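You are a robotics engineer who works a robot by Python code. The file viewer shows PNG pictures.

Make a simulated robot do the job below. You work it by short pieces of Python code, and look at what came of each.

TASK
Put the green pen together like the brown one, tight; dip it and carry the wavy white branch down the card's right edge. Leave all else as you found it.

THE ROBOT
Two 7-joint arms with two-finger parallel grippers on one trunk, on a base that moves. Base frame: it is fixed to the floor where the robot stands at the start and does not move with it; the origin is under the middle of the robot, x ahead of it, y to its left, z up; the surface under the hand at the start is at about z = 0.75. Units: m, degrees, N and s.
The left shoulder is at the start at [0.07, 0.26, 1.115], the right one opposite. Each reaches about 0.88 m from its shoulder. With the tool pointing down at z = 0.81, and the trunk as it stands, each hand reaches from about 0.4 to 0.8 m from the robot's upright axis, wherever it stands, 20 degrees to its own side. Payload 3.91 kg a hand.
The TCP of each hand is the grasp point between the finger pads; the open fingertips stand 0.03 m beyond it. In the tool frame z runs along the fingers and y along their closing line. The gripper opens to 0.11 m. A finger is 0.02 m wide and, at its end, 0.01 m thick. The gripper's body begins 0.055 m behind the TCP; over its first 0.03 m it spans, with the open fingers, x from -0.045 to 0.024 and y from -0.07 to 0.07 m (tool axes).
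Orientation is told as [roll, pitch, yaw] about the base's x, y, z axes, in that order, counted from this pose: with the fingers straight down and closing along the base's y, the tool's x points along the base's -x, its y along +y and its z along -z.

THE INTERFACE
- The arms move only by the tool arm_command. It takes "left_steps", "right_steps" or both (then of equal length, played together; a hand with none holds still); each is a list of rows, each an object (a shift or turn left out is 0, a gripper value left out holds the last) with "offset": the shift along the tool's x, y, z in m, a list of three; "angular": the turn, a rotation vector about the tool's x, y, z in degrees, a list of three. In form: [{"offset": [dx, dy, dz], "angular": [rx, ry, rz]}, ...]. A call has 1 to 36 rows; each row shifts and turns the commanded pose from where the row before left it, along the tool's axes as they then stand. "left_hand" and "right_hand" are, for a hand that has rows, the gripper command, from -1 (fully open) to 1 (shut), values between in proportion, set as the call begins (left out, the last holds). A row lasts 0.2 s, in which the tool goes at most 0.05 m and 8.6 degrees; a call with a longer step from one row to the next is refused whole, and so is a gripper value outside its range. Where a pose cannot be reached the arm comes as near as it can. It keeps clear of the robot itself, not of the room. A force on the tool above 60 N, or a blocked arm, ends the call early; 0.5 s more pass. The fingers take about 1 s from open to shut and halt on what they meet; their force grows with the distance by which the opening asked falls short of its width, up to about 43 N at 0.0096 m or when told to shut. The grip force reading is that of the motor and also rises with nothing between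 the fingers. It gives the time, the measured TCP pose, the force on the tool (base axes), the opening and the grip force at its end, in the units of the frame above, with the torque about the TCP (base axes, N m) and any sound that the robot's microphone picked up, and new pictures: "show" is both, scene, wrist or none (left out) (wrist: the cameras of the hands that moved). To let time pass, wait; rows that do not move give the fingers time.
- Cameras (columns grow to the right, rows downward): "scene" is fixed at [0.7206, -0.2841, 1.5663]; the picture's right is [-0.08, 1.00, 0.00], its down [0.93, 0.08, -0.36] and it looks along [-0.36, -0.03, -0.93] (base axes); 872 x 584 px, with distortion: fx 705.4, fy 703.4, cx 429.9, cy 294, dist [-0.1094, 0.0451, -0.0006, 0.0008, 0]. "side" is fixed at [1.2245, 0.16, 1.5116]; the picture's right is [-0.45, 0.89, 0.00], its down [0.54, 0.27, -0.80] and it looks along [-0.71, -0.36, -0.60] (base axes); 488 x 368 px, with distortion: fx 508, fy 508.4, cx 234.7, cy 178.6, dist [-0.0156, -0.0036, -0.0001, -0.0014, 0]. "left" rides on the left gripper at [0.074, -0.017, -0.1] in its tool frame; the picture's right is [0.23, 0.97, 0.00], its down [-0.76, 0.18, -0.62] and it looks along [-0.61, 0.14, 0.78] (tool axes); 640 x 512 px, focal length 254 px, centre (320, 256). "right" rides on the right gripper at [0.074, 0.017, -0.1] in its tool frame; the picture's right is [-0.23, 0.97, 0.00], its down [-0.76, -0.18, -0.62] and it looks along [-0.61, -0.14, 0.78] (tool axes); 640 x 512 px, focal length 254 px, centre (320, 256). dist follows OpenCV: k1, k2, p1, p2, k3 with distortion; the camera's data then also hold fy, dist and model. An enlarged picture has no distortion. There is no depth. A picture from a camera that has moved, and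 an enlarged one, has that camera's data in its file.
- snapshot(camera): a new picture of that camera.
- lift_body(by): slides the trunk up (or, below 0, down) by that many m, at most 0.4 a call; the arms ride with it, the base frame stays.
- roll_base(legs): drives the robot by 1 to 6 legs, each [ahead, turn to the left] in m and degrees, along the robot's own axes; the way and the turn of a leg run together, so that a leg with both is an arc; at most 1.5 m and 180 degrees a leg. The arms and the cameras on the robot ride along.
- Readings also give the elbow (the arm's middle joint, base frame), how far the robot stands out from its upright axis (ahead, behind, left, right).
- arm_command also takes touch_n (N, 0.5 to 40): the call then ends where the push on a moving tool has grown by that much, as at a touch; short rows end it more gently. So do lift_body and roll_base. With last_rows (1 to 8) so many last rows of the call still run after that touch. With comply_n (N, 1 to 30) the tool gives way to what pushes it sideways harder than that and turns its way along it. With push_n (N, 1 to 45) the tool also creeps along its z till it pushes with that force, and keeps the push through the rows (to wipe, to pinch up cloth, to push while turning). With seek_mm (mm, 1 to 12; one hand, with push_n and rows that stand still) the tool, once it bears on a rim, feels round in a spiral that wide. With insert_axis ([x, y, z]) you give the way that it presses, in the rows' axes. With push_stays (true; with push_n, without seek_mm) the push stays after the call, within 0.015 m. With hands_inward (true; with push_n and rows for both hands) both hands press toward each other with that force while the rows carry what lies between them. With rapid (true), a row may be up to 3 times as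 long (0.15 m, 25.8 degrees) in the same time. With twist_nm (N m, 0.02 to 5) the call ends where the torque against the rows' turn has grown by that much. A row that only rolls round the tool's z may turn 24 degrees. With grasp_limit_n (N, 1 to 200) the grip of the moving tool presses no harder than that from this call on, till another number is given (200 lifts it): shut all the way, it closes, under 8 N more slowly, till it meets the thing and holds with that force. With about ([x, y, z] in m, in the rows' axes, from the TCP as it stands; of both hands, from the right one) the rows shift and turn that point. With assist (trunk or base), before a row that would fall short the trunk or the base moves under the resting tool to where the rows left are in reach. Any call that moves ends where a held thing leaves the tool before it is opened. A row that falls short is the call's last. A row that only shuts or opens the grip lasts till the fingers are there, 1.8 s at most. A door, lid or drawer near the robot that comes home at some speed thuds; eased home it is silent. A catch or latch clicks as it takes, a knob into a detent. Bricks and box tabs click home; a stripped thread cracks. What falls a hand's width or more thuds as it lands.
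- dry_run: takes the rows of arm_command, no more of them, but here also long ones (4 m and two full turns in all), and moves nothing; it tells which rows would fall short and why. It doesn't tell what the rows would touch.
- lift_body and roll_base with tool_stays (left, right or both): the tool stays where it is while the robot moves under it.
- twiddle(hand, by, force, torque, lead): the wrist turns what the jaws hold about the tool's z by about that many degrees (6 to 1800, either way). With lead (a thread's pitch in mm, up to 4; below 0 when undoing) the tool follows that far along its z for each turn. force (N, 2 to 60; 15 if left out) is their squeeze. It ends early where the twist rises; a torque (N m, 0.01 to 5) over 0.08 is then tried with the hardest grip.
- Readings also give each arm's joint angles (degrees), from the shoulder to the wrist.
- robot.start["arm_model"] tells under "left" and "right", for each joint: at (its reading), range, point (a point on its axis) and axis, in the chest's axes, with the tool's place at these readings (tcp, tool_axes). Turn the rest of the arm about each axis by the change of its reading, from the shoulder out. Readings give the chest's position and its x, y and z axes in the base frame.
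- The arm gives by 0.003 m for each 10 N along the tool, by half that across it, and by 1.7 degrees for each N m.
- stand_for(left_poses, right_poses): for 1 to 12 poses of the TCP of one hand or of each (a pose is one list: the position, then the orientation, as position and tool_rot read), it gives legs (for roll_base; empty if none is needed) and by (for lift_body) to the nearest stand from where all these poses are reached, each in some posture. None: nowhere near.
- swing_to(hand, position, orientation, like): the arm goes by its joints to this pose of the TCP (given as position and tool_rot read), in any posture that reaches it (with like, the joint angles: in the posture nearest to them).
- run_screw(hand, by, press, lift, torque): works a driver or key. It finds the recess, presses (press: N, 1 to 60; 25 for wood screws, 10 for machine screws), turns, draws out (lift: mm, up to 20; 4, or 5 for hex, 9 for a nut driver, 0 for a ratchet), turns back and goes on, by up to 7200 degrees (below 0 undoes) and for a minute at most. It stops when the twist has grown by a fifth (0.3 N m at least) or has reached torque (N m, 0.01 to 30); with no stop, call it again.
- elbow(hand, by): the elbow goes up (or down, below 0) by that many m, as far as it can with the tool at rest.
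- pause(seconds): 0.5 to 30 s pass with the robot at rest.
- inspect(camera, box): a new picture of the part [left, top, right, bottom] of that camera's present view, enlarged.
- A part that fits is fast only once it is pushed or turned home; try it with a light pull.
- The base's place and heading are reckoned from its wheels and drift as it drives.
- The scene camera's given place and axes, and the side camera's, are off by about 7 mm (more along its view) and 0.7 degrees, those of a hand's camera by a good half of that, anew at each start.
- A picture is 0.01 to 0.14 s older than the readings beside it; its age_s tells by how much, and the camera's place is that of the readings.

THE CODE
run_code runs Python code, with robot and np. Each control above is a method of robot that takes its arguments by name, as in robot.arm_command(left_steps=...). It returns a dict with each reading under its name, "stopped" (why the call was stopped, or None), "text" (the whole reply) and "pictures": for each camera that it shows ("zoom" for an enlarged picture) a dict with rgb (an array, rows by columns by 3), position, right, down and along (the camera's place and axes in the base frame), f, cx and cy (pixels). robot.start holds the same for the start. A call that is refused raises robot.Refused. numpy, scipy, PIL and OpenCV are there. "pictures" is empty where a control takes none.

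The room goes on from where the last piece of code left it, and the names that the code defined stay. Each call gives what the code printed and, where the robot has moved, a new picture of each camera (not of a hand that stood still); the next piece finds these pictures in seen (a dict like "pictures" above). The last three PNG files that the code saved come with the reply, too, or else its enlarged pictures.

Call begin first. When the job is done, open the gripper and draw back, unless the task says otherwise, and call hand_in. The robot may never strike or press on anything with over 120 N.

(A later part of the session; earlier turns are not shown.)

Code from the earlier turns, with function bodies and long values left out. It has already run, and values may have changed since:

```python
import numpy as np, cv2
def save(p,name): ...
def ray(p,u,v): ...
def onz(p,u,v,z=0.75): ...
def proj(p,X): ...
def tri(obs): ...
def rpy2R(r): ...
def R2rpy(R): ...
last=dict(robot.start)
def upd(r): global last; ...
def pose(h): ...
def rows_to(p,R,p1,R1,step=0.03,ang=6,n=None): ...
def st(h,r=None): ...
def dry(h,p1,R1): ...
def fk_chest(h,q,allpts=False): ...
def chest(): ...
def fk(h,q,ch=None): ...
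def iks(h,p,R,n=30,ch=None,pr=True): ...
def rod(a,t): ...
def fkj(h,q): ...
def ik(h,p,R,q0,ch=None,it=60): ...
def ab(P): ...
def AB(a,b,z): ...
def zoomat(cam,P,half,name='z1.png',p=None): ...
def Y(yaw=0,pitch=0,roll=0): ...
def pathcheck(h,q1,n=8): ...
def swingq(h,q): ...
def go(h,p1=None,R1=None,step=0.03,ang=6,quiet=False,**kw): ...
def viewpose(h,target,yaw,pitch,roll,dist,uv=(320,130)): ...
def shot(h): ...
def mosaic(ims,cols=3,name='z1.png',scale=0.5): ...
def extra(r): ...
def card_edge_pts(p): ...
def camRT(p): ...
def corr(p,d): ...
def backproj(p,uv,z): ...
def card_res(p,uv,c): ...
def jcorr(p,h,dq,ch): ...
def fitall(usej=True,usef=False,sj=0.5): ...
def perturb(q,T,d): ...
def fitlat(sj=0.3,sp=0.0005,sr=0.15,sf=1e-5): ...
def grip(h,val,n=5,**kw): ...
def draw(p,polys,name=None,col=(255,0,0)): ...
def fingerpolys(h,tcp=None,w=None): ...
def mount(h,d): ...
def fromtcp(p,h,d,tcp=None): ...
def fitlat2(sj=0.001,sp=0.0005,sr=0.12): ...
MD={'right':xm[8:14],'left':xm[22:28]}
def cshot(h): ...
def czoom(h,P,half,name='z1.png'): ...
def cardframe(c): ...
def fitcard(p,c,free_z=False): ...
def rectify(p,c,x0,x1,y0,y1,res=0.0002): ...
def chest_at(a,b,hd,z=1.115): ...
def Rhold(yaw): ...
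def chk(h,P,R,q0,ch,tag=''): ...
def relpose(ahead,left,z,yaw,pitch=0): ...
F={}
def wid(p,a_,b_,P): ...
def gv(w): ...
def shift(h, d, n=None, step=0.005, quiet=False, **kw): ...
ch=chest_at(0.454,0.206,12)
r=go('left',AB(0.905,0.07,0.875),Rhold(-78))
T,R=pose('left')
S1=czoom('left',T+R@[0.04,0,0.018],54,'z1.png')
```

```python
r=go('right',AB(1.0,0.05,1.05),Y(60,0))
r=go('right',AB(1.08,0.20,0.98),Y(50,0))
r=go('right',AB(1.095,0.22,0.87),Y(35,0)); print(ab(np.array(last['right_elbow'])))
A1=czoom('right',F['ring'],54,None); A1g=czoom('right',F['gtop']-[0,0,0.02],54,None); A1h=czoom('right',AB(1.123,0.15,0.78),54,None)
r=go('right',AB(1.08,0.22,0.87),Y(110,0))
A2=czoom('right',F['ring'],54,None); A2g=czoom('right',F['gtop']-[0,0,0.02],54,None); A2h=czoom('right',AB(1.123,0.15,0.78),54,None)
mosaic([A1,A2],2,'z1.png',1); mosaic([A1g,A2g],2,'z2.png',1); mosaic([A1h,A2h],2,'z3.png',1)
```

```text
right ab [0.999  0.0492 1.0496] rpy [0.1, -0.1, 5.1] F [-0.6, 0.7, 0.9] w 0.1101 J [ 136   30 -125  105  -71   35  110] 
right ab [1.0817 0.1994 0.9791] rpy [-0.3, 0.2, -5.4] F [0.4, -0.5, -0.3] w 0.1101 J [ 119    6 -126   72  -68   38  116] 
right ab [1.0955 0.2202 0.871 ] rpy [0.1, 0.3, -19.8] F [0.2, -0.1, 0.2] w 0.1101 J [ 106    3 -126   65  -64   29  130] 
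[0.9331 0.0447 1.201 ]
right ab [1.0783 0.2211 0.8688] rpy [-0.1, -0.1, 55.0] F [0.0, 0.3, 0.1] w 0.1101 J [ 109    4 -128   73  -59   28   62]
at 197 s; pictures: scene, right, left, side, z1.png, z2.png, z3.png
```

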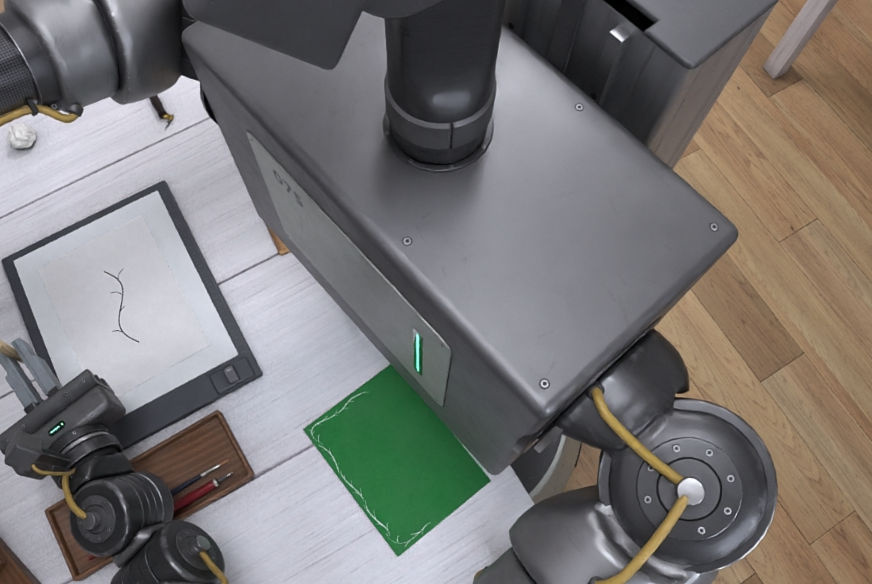

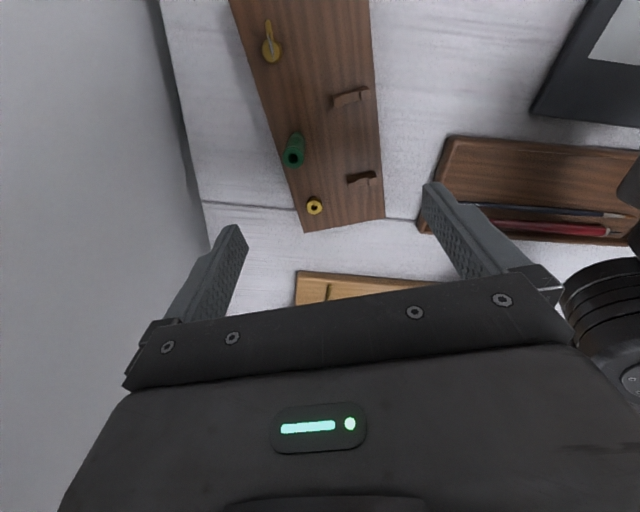

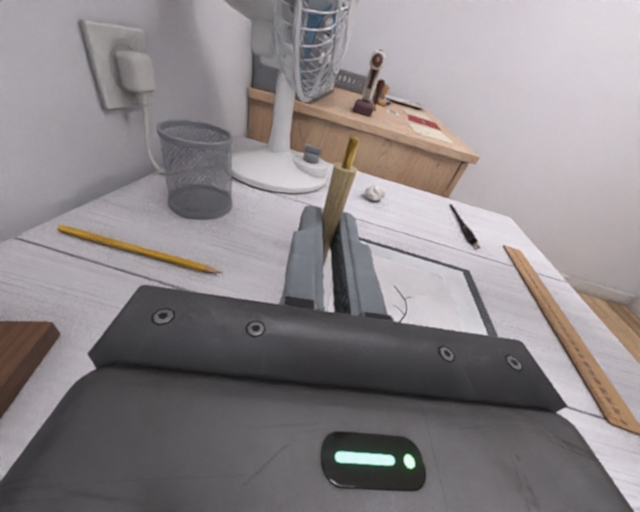

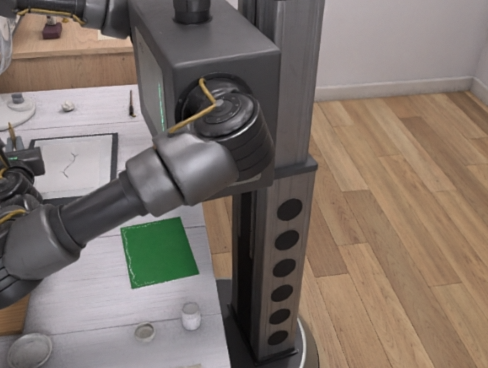

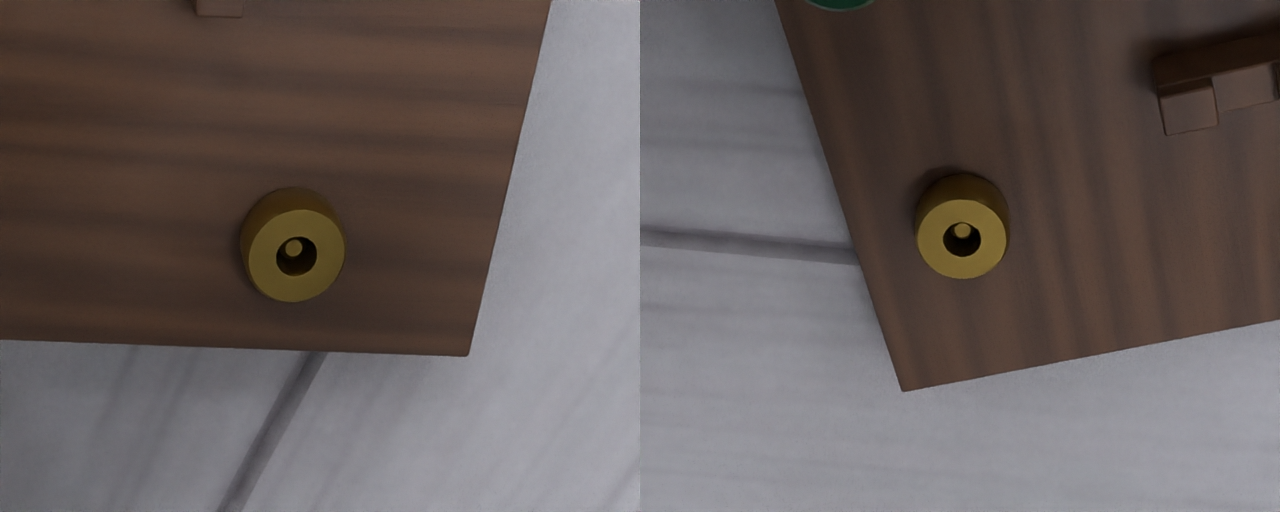

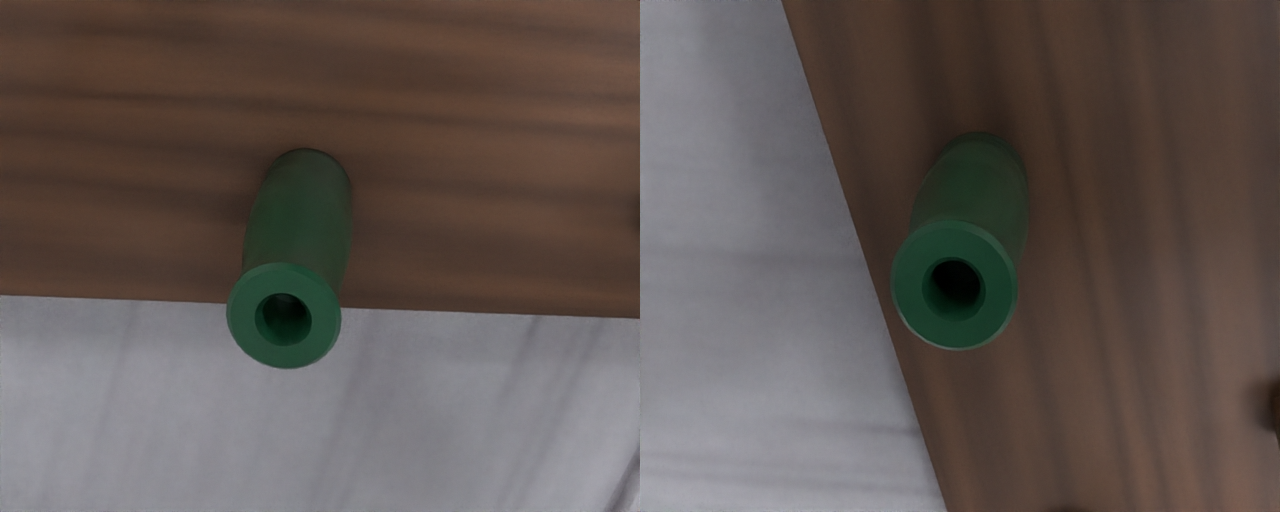

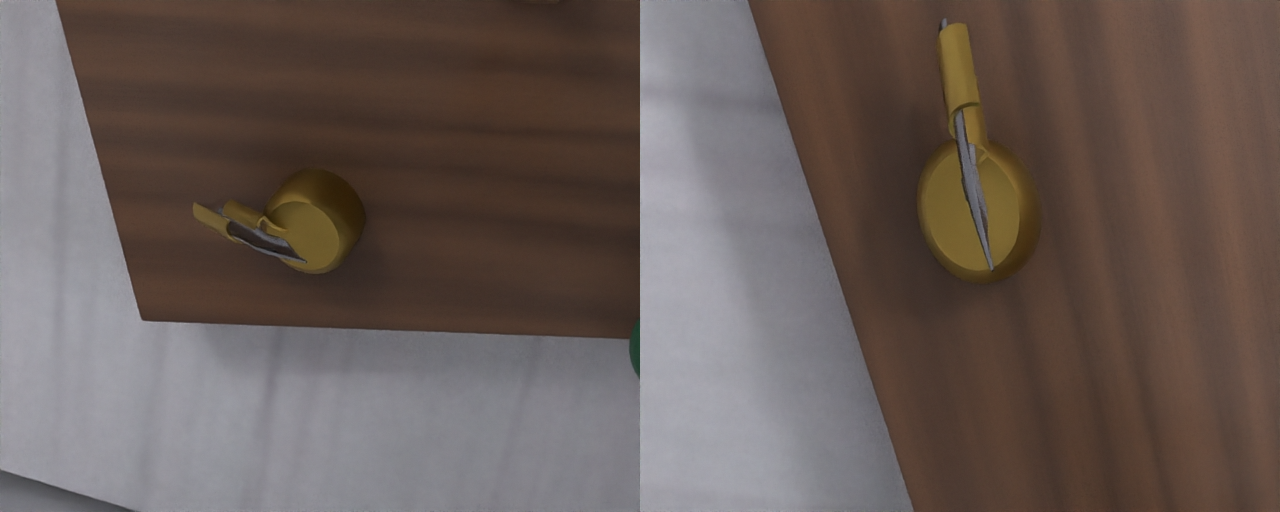

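```python
G2={}
for n,obs in dict(ring=[(A1,296,256),(A2,322,239)],peg=[(A1,294,247),(A2,322,231)],corner=[(A1,468,356),(A2,263,391)],gtop=[(A1g,283,319),(A2g,314,289)],htop=[(A1h,303,237),(A2h,330,209)],tip=[(A1h,307,262),(A2h,352,270)],heel=[(A1h,195,204),(A2h,316,24)]).items():
    X,e=tri(obs); G2[n]=X; print(n,ab(X),e)
print('ring od',wid(A2,(277,239),(367,239),G2['ring']),'id',wid(A2,(303,239),(341,239),G2['ring']))
print('grip od',wid(A2g,(251,285),(378,285),G2['gtop']),'id',wid(A2g,(282,288),(346,288),G2['gtop']))
print('collar od',wid(A2h,(279,210),(400,210),G2['htop']-[0,0,0.005]))
def circ(c,r,n=np.array([0,0,1.]),N=40):
    n=np.array(n,float)/np.linalg.norm(n); a_=np.cross(n,[1,0,0.1]); a_/=np.linalg.norm(a_); b_=np.cross(n,a_)
    return [np.array(c)+r*(np.cos(t)*a_+np.sin(t)*b_) for t in np.linspace(0,2*np.pi,N)]
zs=G2['corner'][2]
def dn(P): return np.array([P[0],P[1],zs])
mosaic([draw(z,[circ(G2['ring'],0.007),circ(dn(G2['ring']),0.007)]) for z in(A1,A2)],2,'z1.png',1)
mosaic([draw(z,[circ(G2['gtop'],0.0065),circ(dn(G2['gtop']),0.006)]) for z in(A1g,A2g)],2,'z2.png',1)
mosaic([draw(z,[circ(G2['htop'],0.0053),circ(dn(G2['htop']),0.0063)]) for z in(A1h,A2h)],2,'z3.png',1)
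```

```text
ring [1.0852 0.2483 0.7766] [0.32, 0.32]
peg [1.0852 0.2485 0.7736] [0.2, 0.2]
corner [1.0916 0.2817 0.7687] [0.46, 0.46]
gtop [1.1036 0.1973 0.8097] [0.23, 0.23]
htop [1.1224 0.1464 0.7773] [0.27, 0.27]
tip [1.1181 0.1503 0.7922] [0.22, 0.22]
heel [1.1236 0.1324 0.7769] [0.0, 0.0]
ring od 0.013237931695702457 id 0.005590678695689502
grip od 0.013502635999395607 id 0.006810996868352616
collar od 0.012453277526323695
at 197 s; pictures: z1.png, z2.png, z3.png
```

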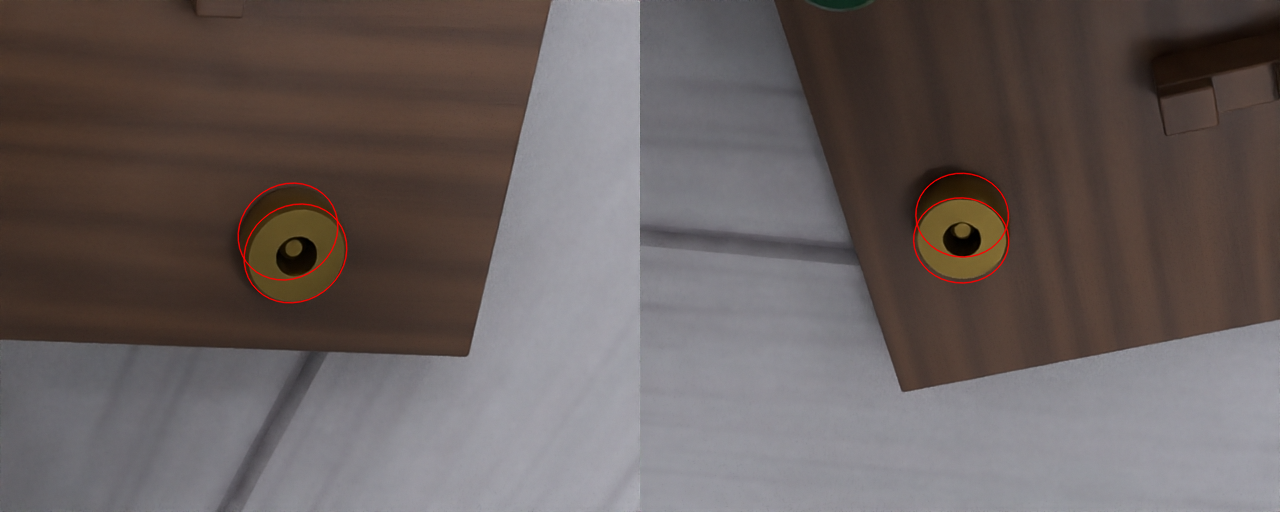

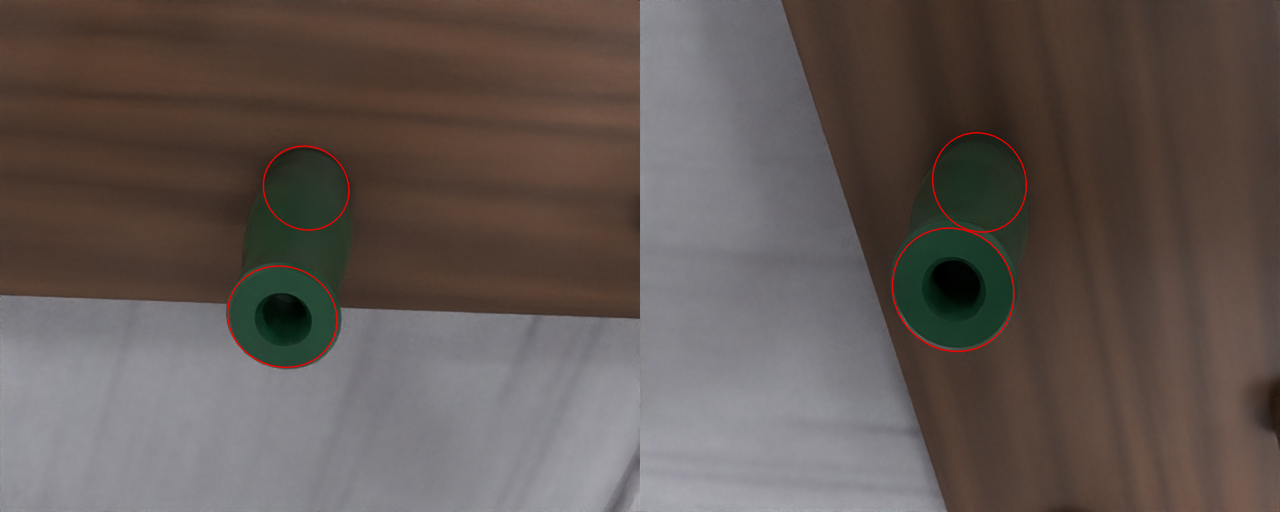

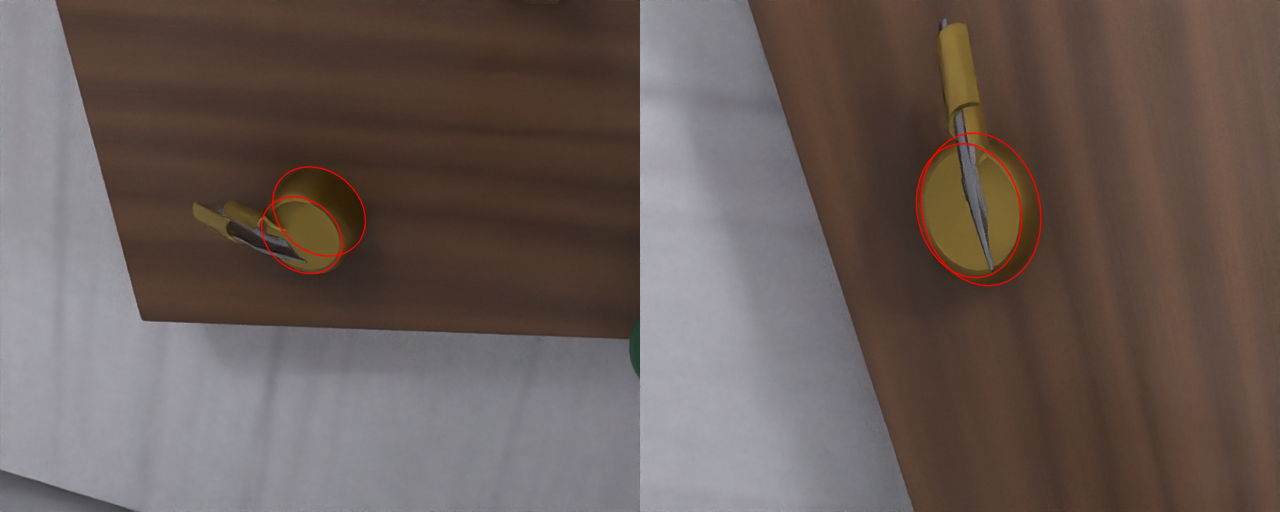

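```python
grip('right',gv(0.026),6)
RG=G2['ring'].copy()
r=go('right',[RG[0],RG[1],0.835],Y(110,0))
r=go('right',[RG[0],RG[1],0.815],Y(110,0),step=0.01)
z=czoom('right',RG,54,None); T,R=pose('right')
draw(z,[circ(RG,0.0067),[np.array([T[0],T[1],RG[2]])]],'z1.png'); print(proj(z,RG)); A3=z
```

```text
right w 0.026 gf 0.1 F [-0.3, 0.4, -0.6] 
   > left_mean force: [-0.01, 0.02, -0.05]
   > right_mean force: [0.02, -0.01, -0.11]
right ab [1.0869 0.2473 0.8352] rpy [0.1, -0.1, 55.1] F [0.2, -0.1, 0.2] w 0.026 J [ 103   -1 -128   63  -60   29   59] 
right ab [1.085  0.2488 0.8152] rpy [-0.3, 0.2, 55.0] F [-0.4, 0.6, -0.4] w 0.026 J [ 101   -1 -128   63  -59   26   60] 
[319.7961 256.7358]
at 201 s; pictures: scene, right, side, z1.png
```

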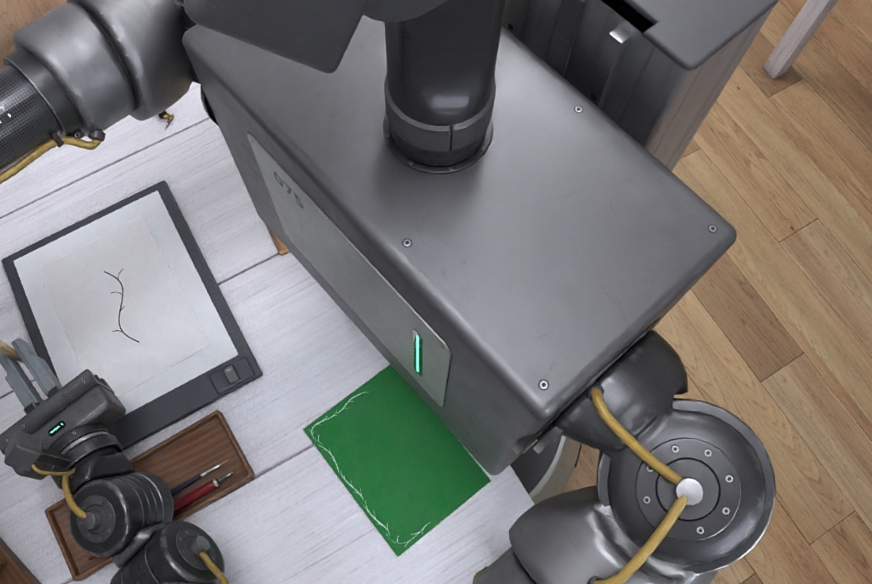

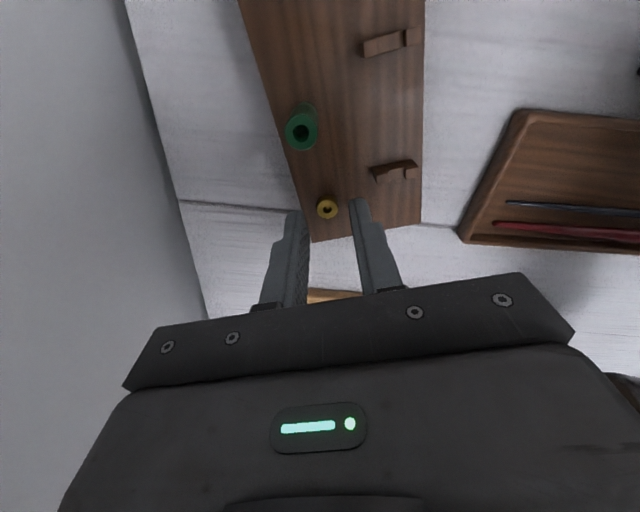

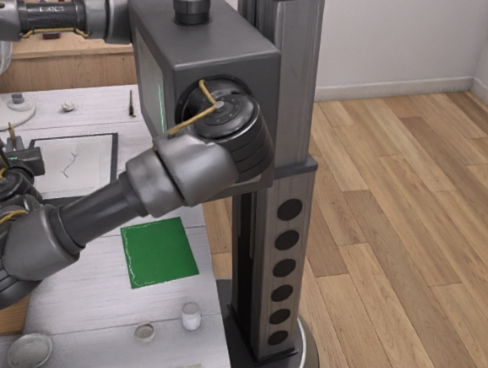

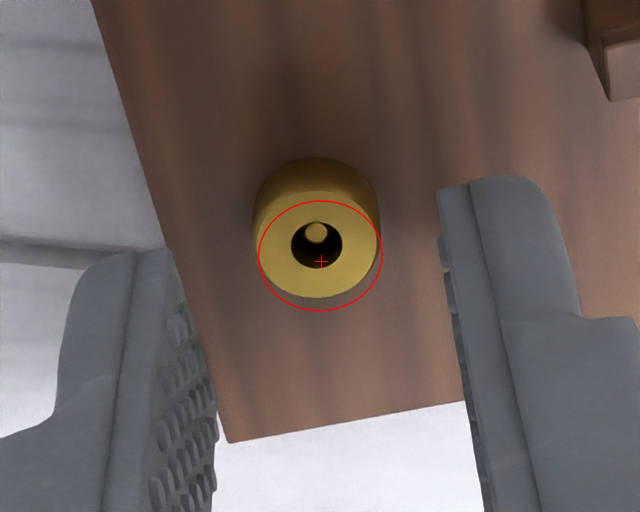

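```python
X,e=tri([(A1,296,256),(A2,322,239),(A3,317,245)]); print(ab(X),e)
print('on .775',ab(onz(A3,317,245,0.775)))
r=shift('right',[0,0,-0.010],step=0.005)
r=shift('right',[0,0,-0.012],step=0.001,touch_n=2.5)
r=upd(robot.pause(seconds=0.6)); extra(r); print(ab(pose('right')[0]))
z=czoom('right',RG,54,None); T,R=pose('right'); A4=z
draw(z,[[T+R@[0,0,0.0225]],circ(T+R@[0,0,0.0225],0.0067)],'z1.png'); print(proj(z,T+R@[0,0,0.0225]))
```

```text
[1.0854 0.2484 0.7753] [0.6, 0.47, 0.74]
on .775 [1.0855 0.2478 0.775 ]
right ab [1.0847 0.2481 0.8046] rpy [-0.3, 0.1, 55.1] F [0.1, -0.6, -0.3] w 0.026 
right ab [1.0841 0.2504 0.796 ] rpy [-0.3, 0.3, 55.1] F [-0.1, -0.6, 0.6] w 0.026 stopped in row 12 (right hand): the force on the tool changed by as much as was asked; the commanded pose now lies on the row's line, as far along as the tool got
   > stopped in row 12 (right hand): the force on the tool changed by as much as was asked; the commanded pose now lies on the row's line, as far along as the tool got
   > left_mean force: [-0.03, -0.31, -0.41]
   > right_mean force: [-0.16, 0.02, 1.0]
[1.0841 0.2504 0.7961]
[328.8284 257.8284]
at 205 s; pictures: scene, right, side, z1.png
```

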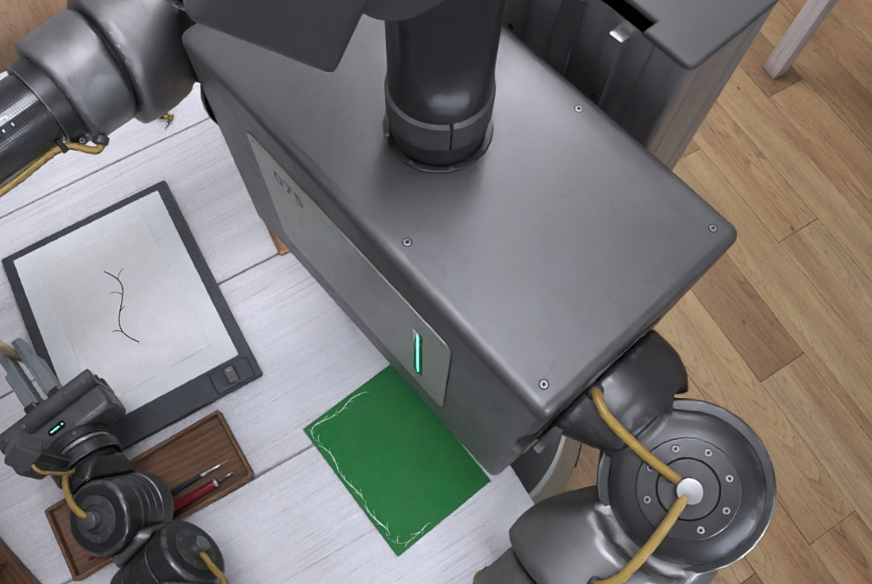

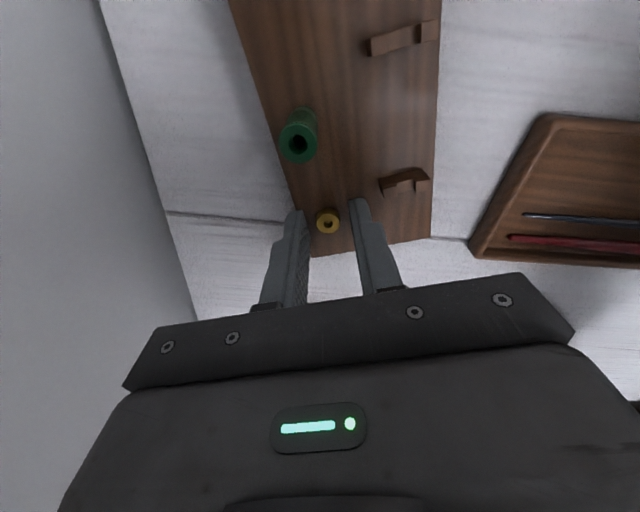

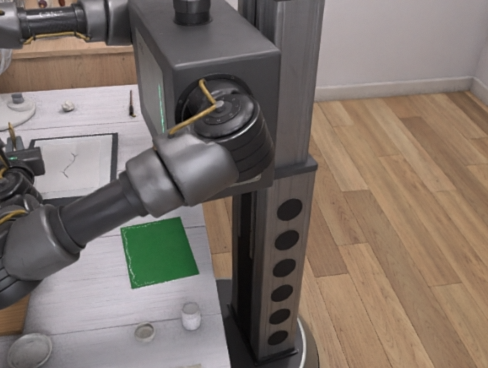

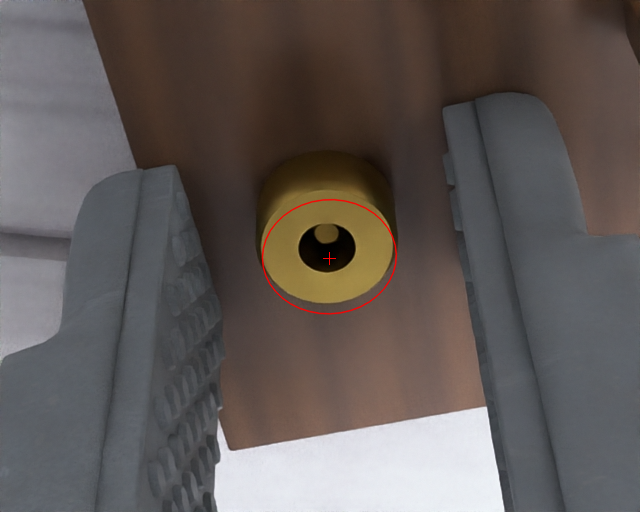

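```python
T,R=pose('right')
r=shift('right',R@[0.001,0,-0.0017],n=2)
grip('right',1,8,grasp_limit_n=25)
r=shift('right',[0,0,0.02],step=0.002)
T,R=pose('right'); z=czoom('right',T+R@[0,0,0.024],54,None); A5=z
draw(z,[[T+R@[0,0,0.024]],circ(T+R@[0,0,0.024],0.0067)],'z1.png'); print(proj(z,T+R@[0,0,0.024]))
```

```text
right ab [1.0844 0.2466 0.7973] rpy [-0.3, 0.3, 55.1] F [0.0, -0.6, 1.0] w 0.026 
right w 0.0136 gf 22.1 F [-0.5, -0.7, 0.8] 
   > left_mean force: [-0.07, 0.11, -0.17]
   > right_mean force: [-0.05, 0.1, 0.1]
right ab [1.0852 0.2476 0.8177] rpy [-0.3, 0.3, 55.1] F [0.1, 0.3, -0.2] w 0.0136 
[322.5129 255.7161]
at 212 s; pictures: scene, right, side, z1.png
```

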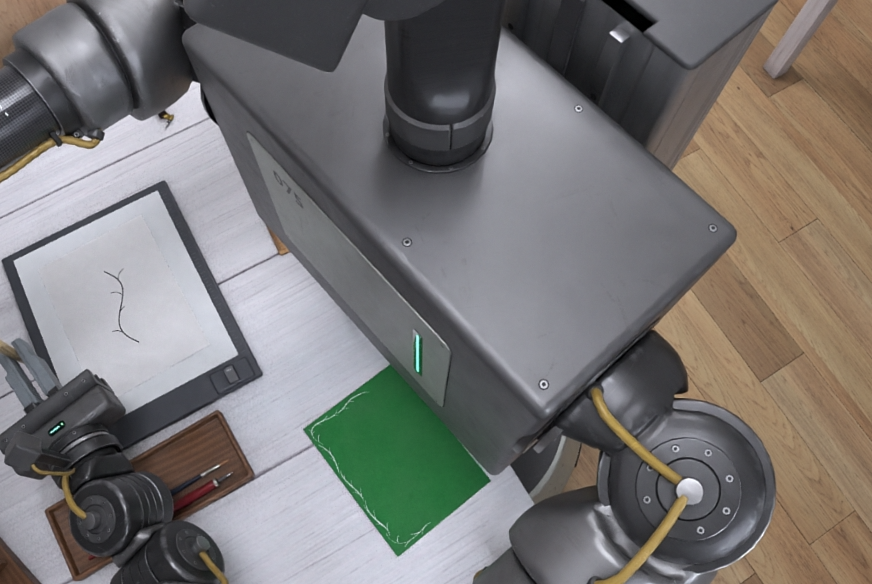

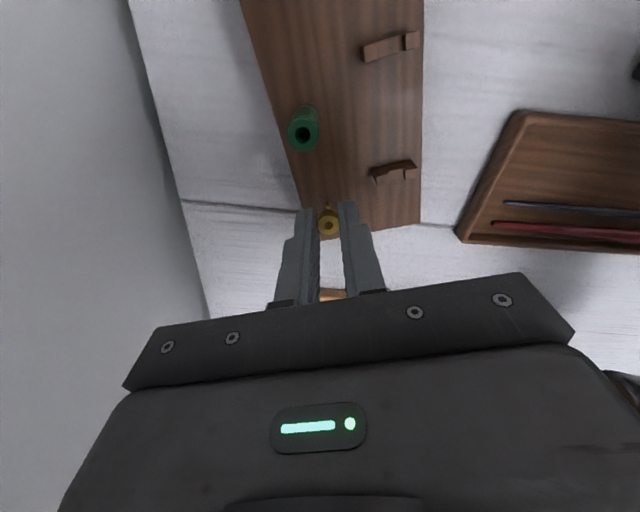

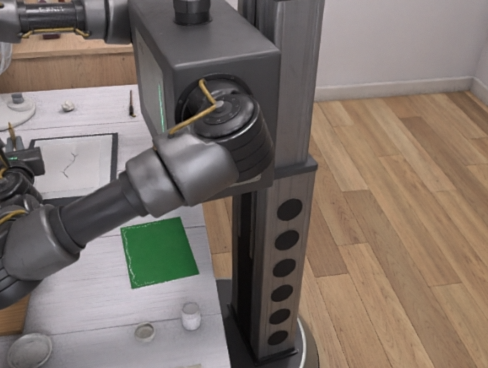

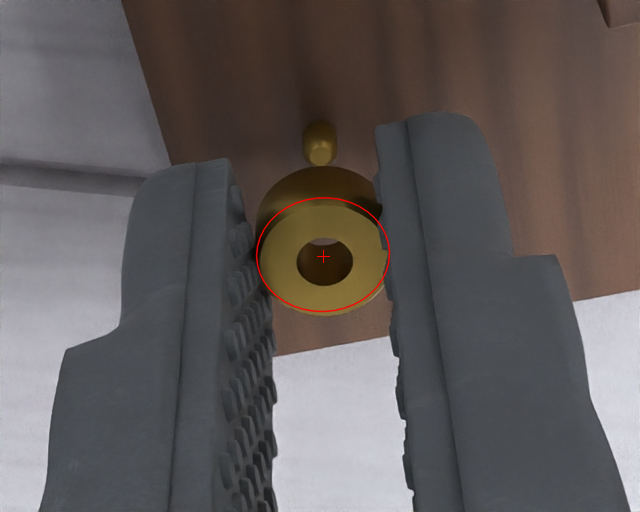

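```python
def intool(h,P,tcp=None):
    T,R=tcp or pose(h); return R.T@(np.array(P)-T)
def totool(p,h): return fromtcp(p,h,MD[h],(np.zeros(3),np.eye(3)))
def onplane(p,u,v,P0,n):
    o,d=ray(p,u,v); return o+d*((np.array(P0)-o)@n)/(d@n)
S1t=totool(S1,'left')
for n,uv in dict(tip=(364,90),sh=(312,268)).items():
    print(n,onplane(S1t,*uv,[0,0,0.0187],np.array([0,0,1.])),onplane(S1t,*uv,[0,0,0],np.array([0,1.,0])))
TL_,RL=pose('left'); ST=TL_+RL@onplane(S1t,364,90,[0,0,0.0187],np.array([0,0,1.])); print(ab(ST))
r=go('right',AB(1.085,0.235,0.93),None,quiet=True)
r=go('right',AB(1.05,0.12,1.02),Y(105),quiet=True)
r=go('right',ST+[0,0,0.09],Y(102))
r=go('right',ST+[0,0,0.047],Y(102),step=0.015)
ZL=czoom('left',ST+[0,0,0.005],64,'z1.png'); ZR=czoom('right',ST+[0,0,-0.01],64,'z2.png')
```

```text
tip [ 0.0523 -0.0005  0.0187] [0.0517 0.     0.0214]
sh [ 0.0387 -0.0004  0.0187] [0.0379 0.     0.0211]
[0.9097 0.0525 0.9275]
right ab [0.9093 0.0521 1.0164] rpy [0.0, 0.0, 46.9] F [0.0, 0.6, -0.3] w 0.0136 J [ 133   36 -114  128  -72   29   89] 
right ab [0.9114 0.0533 0.9737] rpy [0.1, 0.1, 46.9] F [-0.1, 0.0, 0.1] w 0.0136 J [ 128   36 -116  130  -69   22   91]
at 217 s; pictures: scene, right, side, z1.png, z2.png
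```

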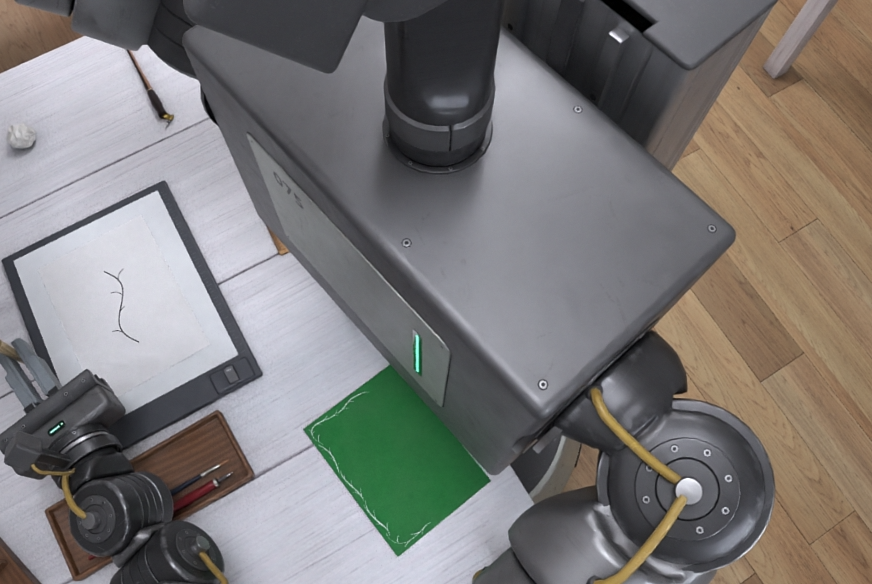

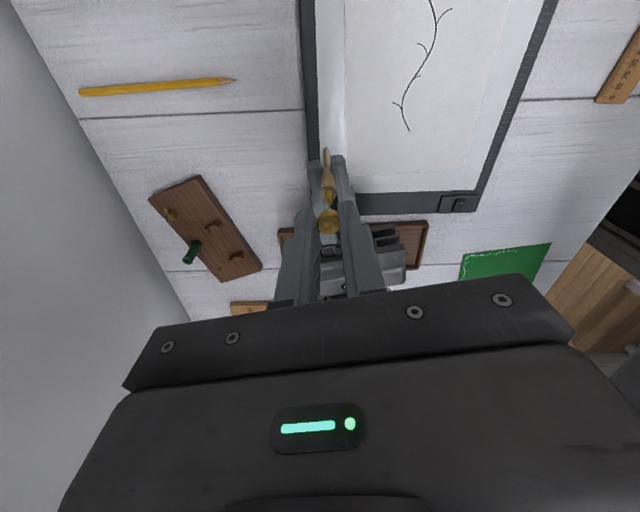

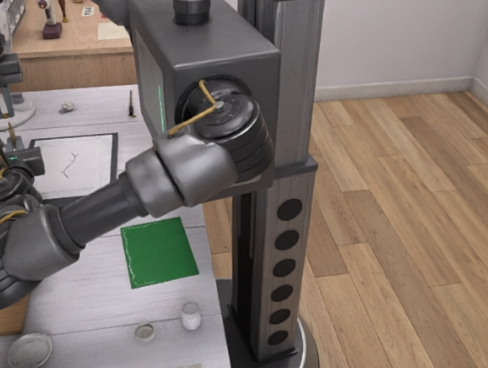

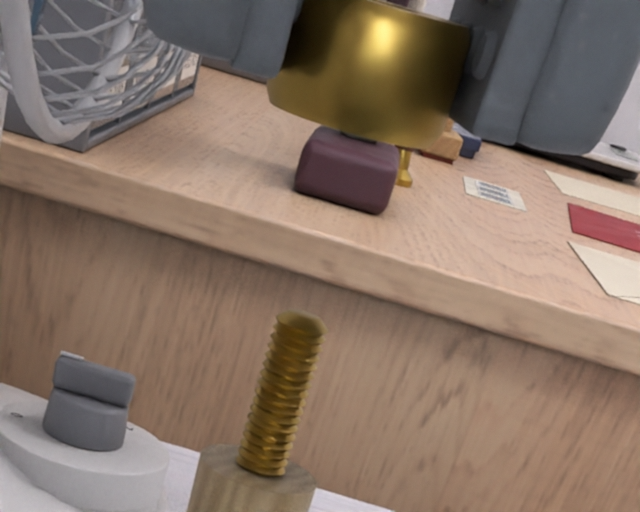

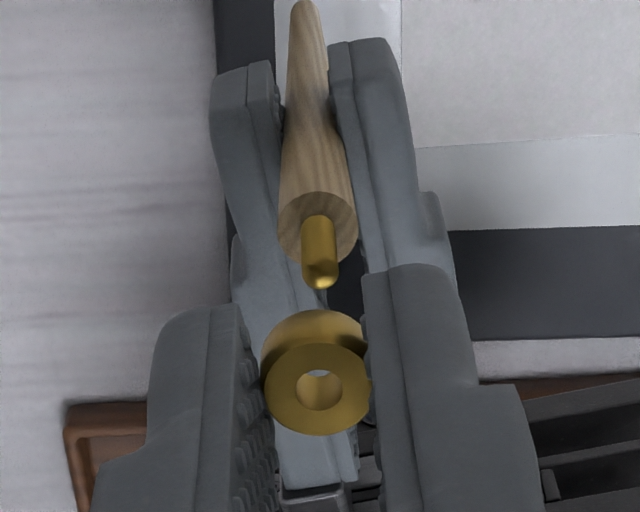

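```python
tip,e1=tri([(ZL,301,325),(ZR,321,272)]); sh,e2=tri([(ZL,259,470),(ZR,318,229)]); rb,e3=tri([(ZL,352,119),(ZR,319,357)])
print(ab(tip),e1,ab(sh),e2,ab(rb),e3)
print('left tool: tip',intool('left',tip),'sh',intool('left',sh),' right tool: ring bottom',intool('right',rb))
te=onplane(ZR,304,6,sh-[0,0,0.103],np.array([0,0,1.])); print('tail end',ab(te),intool('left',te))
print('offset',ab(tip-rb)*1000, 'axis',ab((sh-te)/np.linalg.norm(sh-te)))
pol=[circ(tip,0.0022),circ(sh,0.0056),circ(rb,0.0067),circ(rb+[0,0,0.0075],0.0067),[rb,rb-[0,0,0.035]]]
mosaic([draw(ZL,pol),draw(ZR,pol)],2,'z1.png',1)
```

```text
[0.9099 0.0503 0.9265] [0.25, 0.25] [0.9099 0.0504 0.9132] [0.28, 0.28] [0.9106 0.0535 0.9427] [0.31, 0.31]
left tool: tip [ 0.0512 -0.0003  0.0208] sh [ 0.0379 -0.0002  0.0208]  right tool: ring bottom [-0.0004  0.0006  0.031 ]
tail end [0.91   0.05   0.8102] [-0.065   0.0001  0.0218]
offset [ -0.6974  -3.2711 -16.2418] axis [-0.0009  0.0035  1.    ]
at 217 s; pictures: z1.png
```

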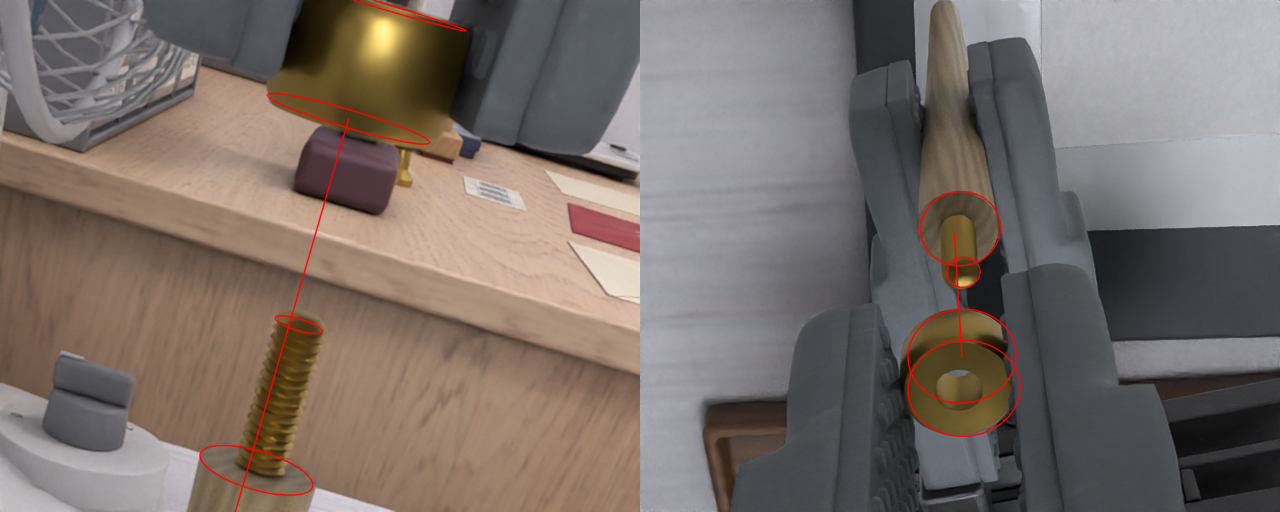

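```python
TIPL=intool('left',tip); SHL=intool('left',sh); RBR=intool('right',rb)
d=tip-rb; r=shift('right',[d[0],d[1],-0.012],n=4)
def both(Pl,Pr,hl=54,hr=54):
    return czoom('left',Pl,hl,None),czoom('right',Pr,hr,None)
ZL,ZR=both(tip+[0,0,0.002],tip-[0,0,0.005])
def W(h,x):
    T,R=pose(h); return T+R@np.array(x)
def pols():
    rb_=W('right',RBR); return [circ(W('left',TIPL),0.0022),circ(W('left',SHL),0.0056),circ(rb_,0.0067),circ(rb_+[0,0,0.0075],0.0067)]
mosaic([draw(ZL,pols()),draw(ZR,pols())],2,'z1.png',1); mosaic([ZL,ZR],2,'z2.png',1)
print(ab(W('left',TIPL)-W('right',RBR))*1000)
print([proj(z,X).round(1) for z in(ZL,ZR) for X in (W('left',TIPL),W('left',SHL),W('right',RBR))])
```

```text
right ab [0.9106 0.0506 0.9611] rpy [0.1, 0.1, 46.9] F [0.8, 0.4, -0.5] w 0.0136 
[ 0.1924 -0.5245 -3.7109]
[array([312. , 283.6]), array([262.1, 455.4]), array([329.3, 233.4]), array([318.8, 279.9]), array([315.6, 221.2]), array([321.8, 302.3])]
at 219 s; pictures: scene, right, side, z1.png, z2.png
```

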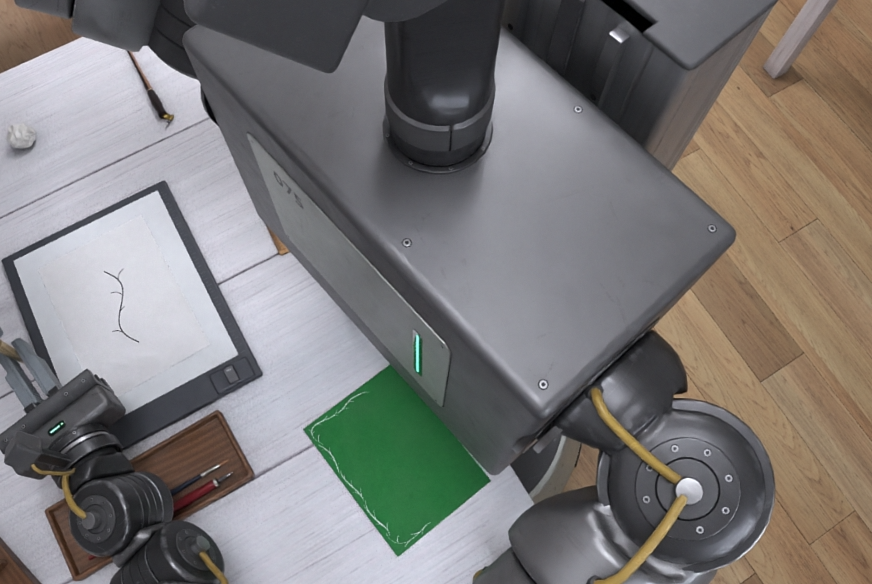

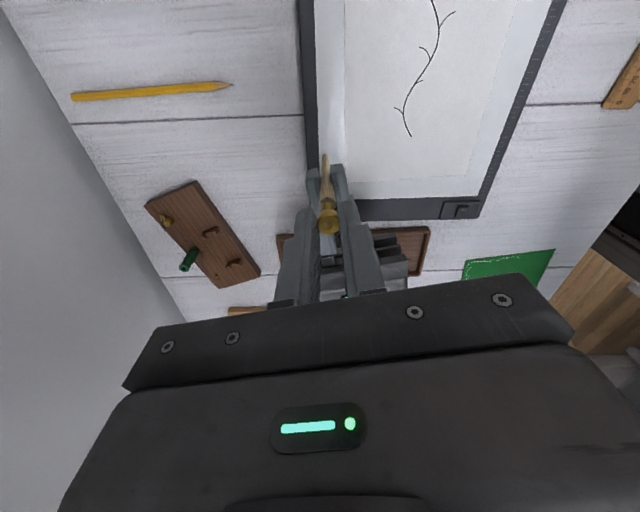

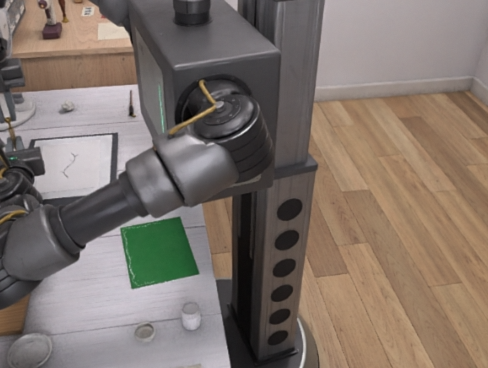

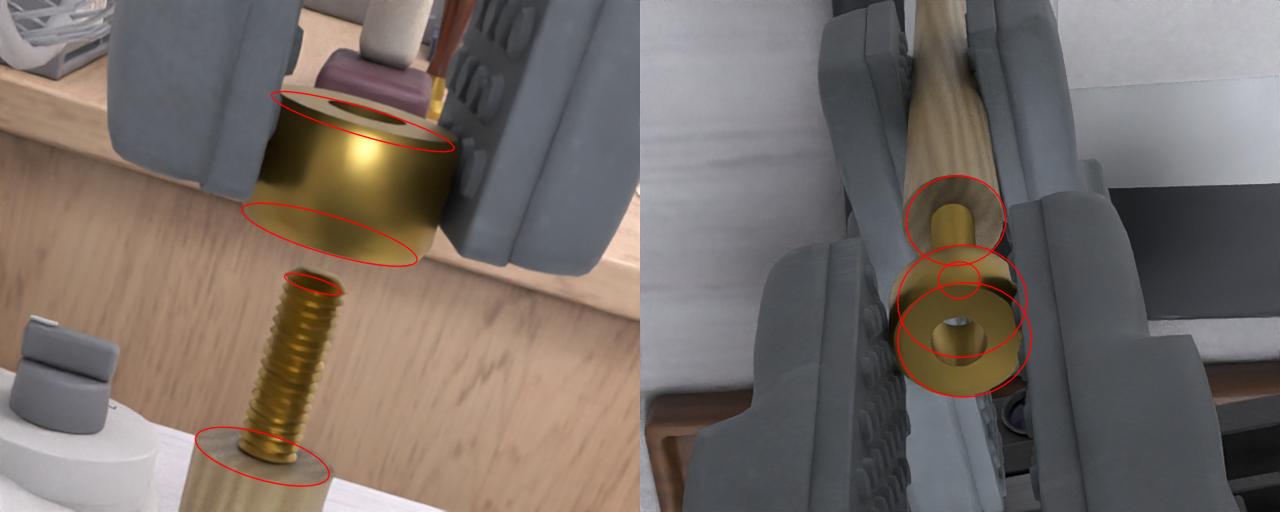

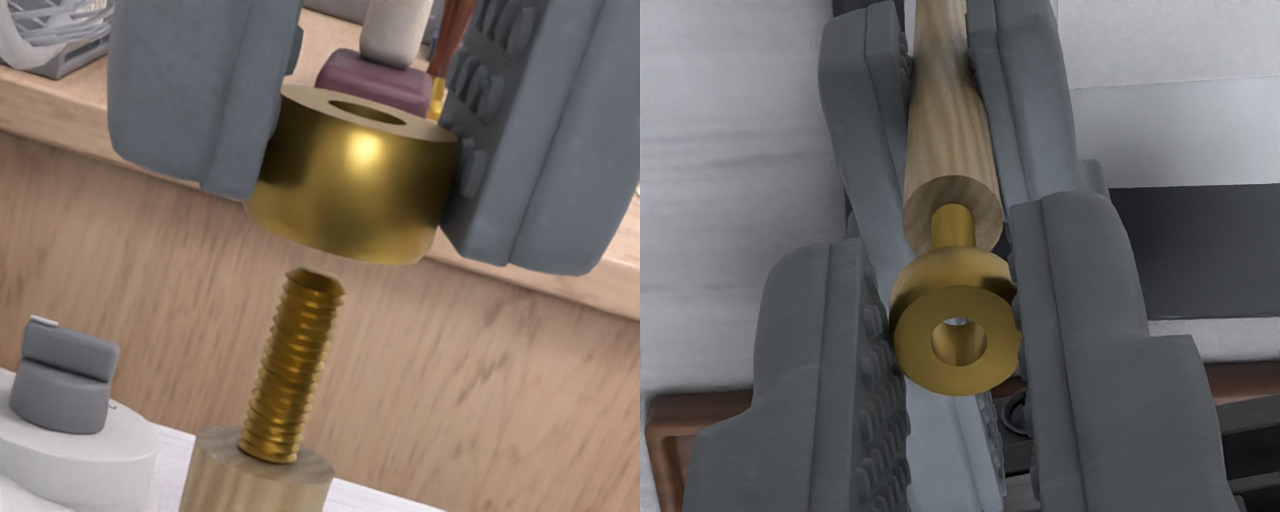

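```python
r=shift('right',AB(0,-0.0004,-0.002),n=1)
r=shift('right',[0,0,-0.017],step=0.001,touch_n=3)
print(ab(W('left',SHL)-W('right',RBR))*1000, last['left_ft_force'])
ZL,ZR=both(tip-[0,0,0.006],tip-[0,0,0.005]); mosaic([ZL,ZR],2,'z2.png',1)
```

```text
right ab [0.909 0.049 0.96 ] rpy [0.1, 0.1, 46.9] F [-0.3, -0.5, -0.1] w 0.0136 
right ab [0.9101 0.0482 0.9445] rpy [0.0, 0.1, 46.9] F [0.6, -0.3, 1.6] w 0.0136 
[ 1.0408  1.5383 -2.4333] [-0.2, 0.3, -2.0]
at 223 s; pictures: scene, right, left, side, z2.png
```

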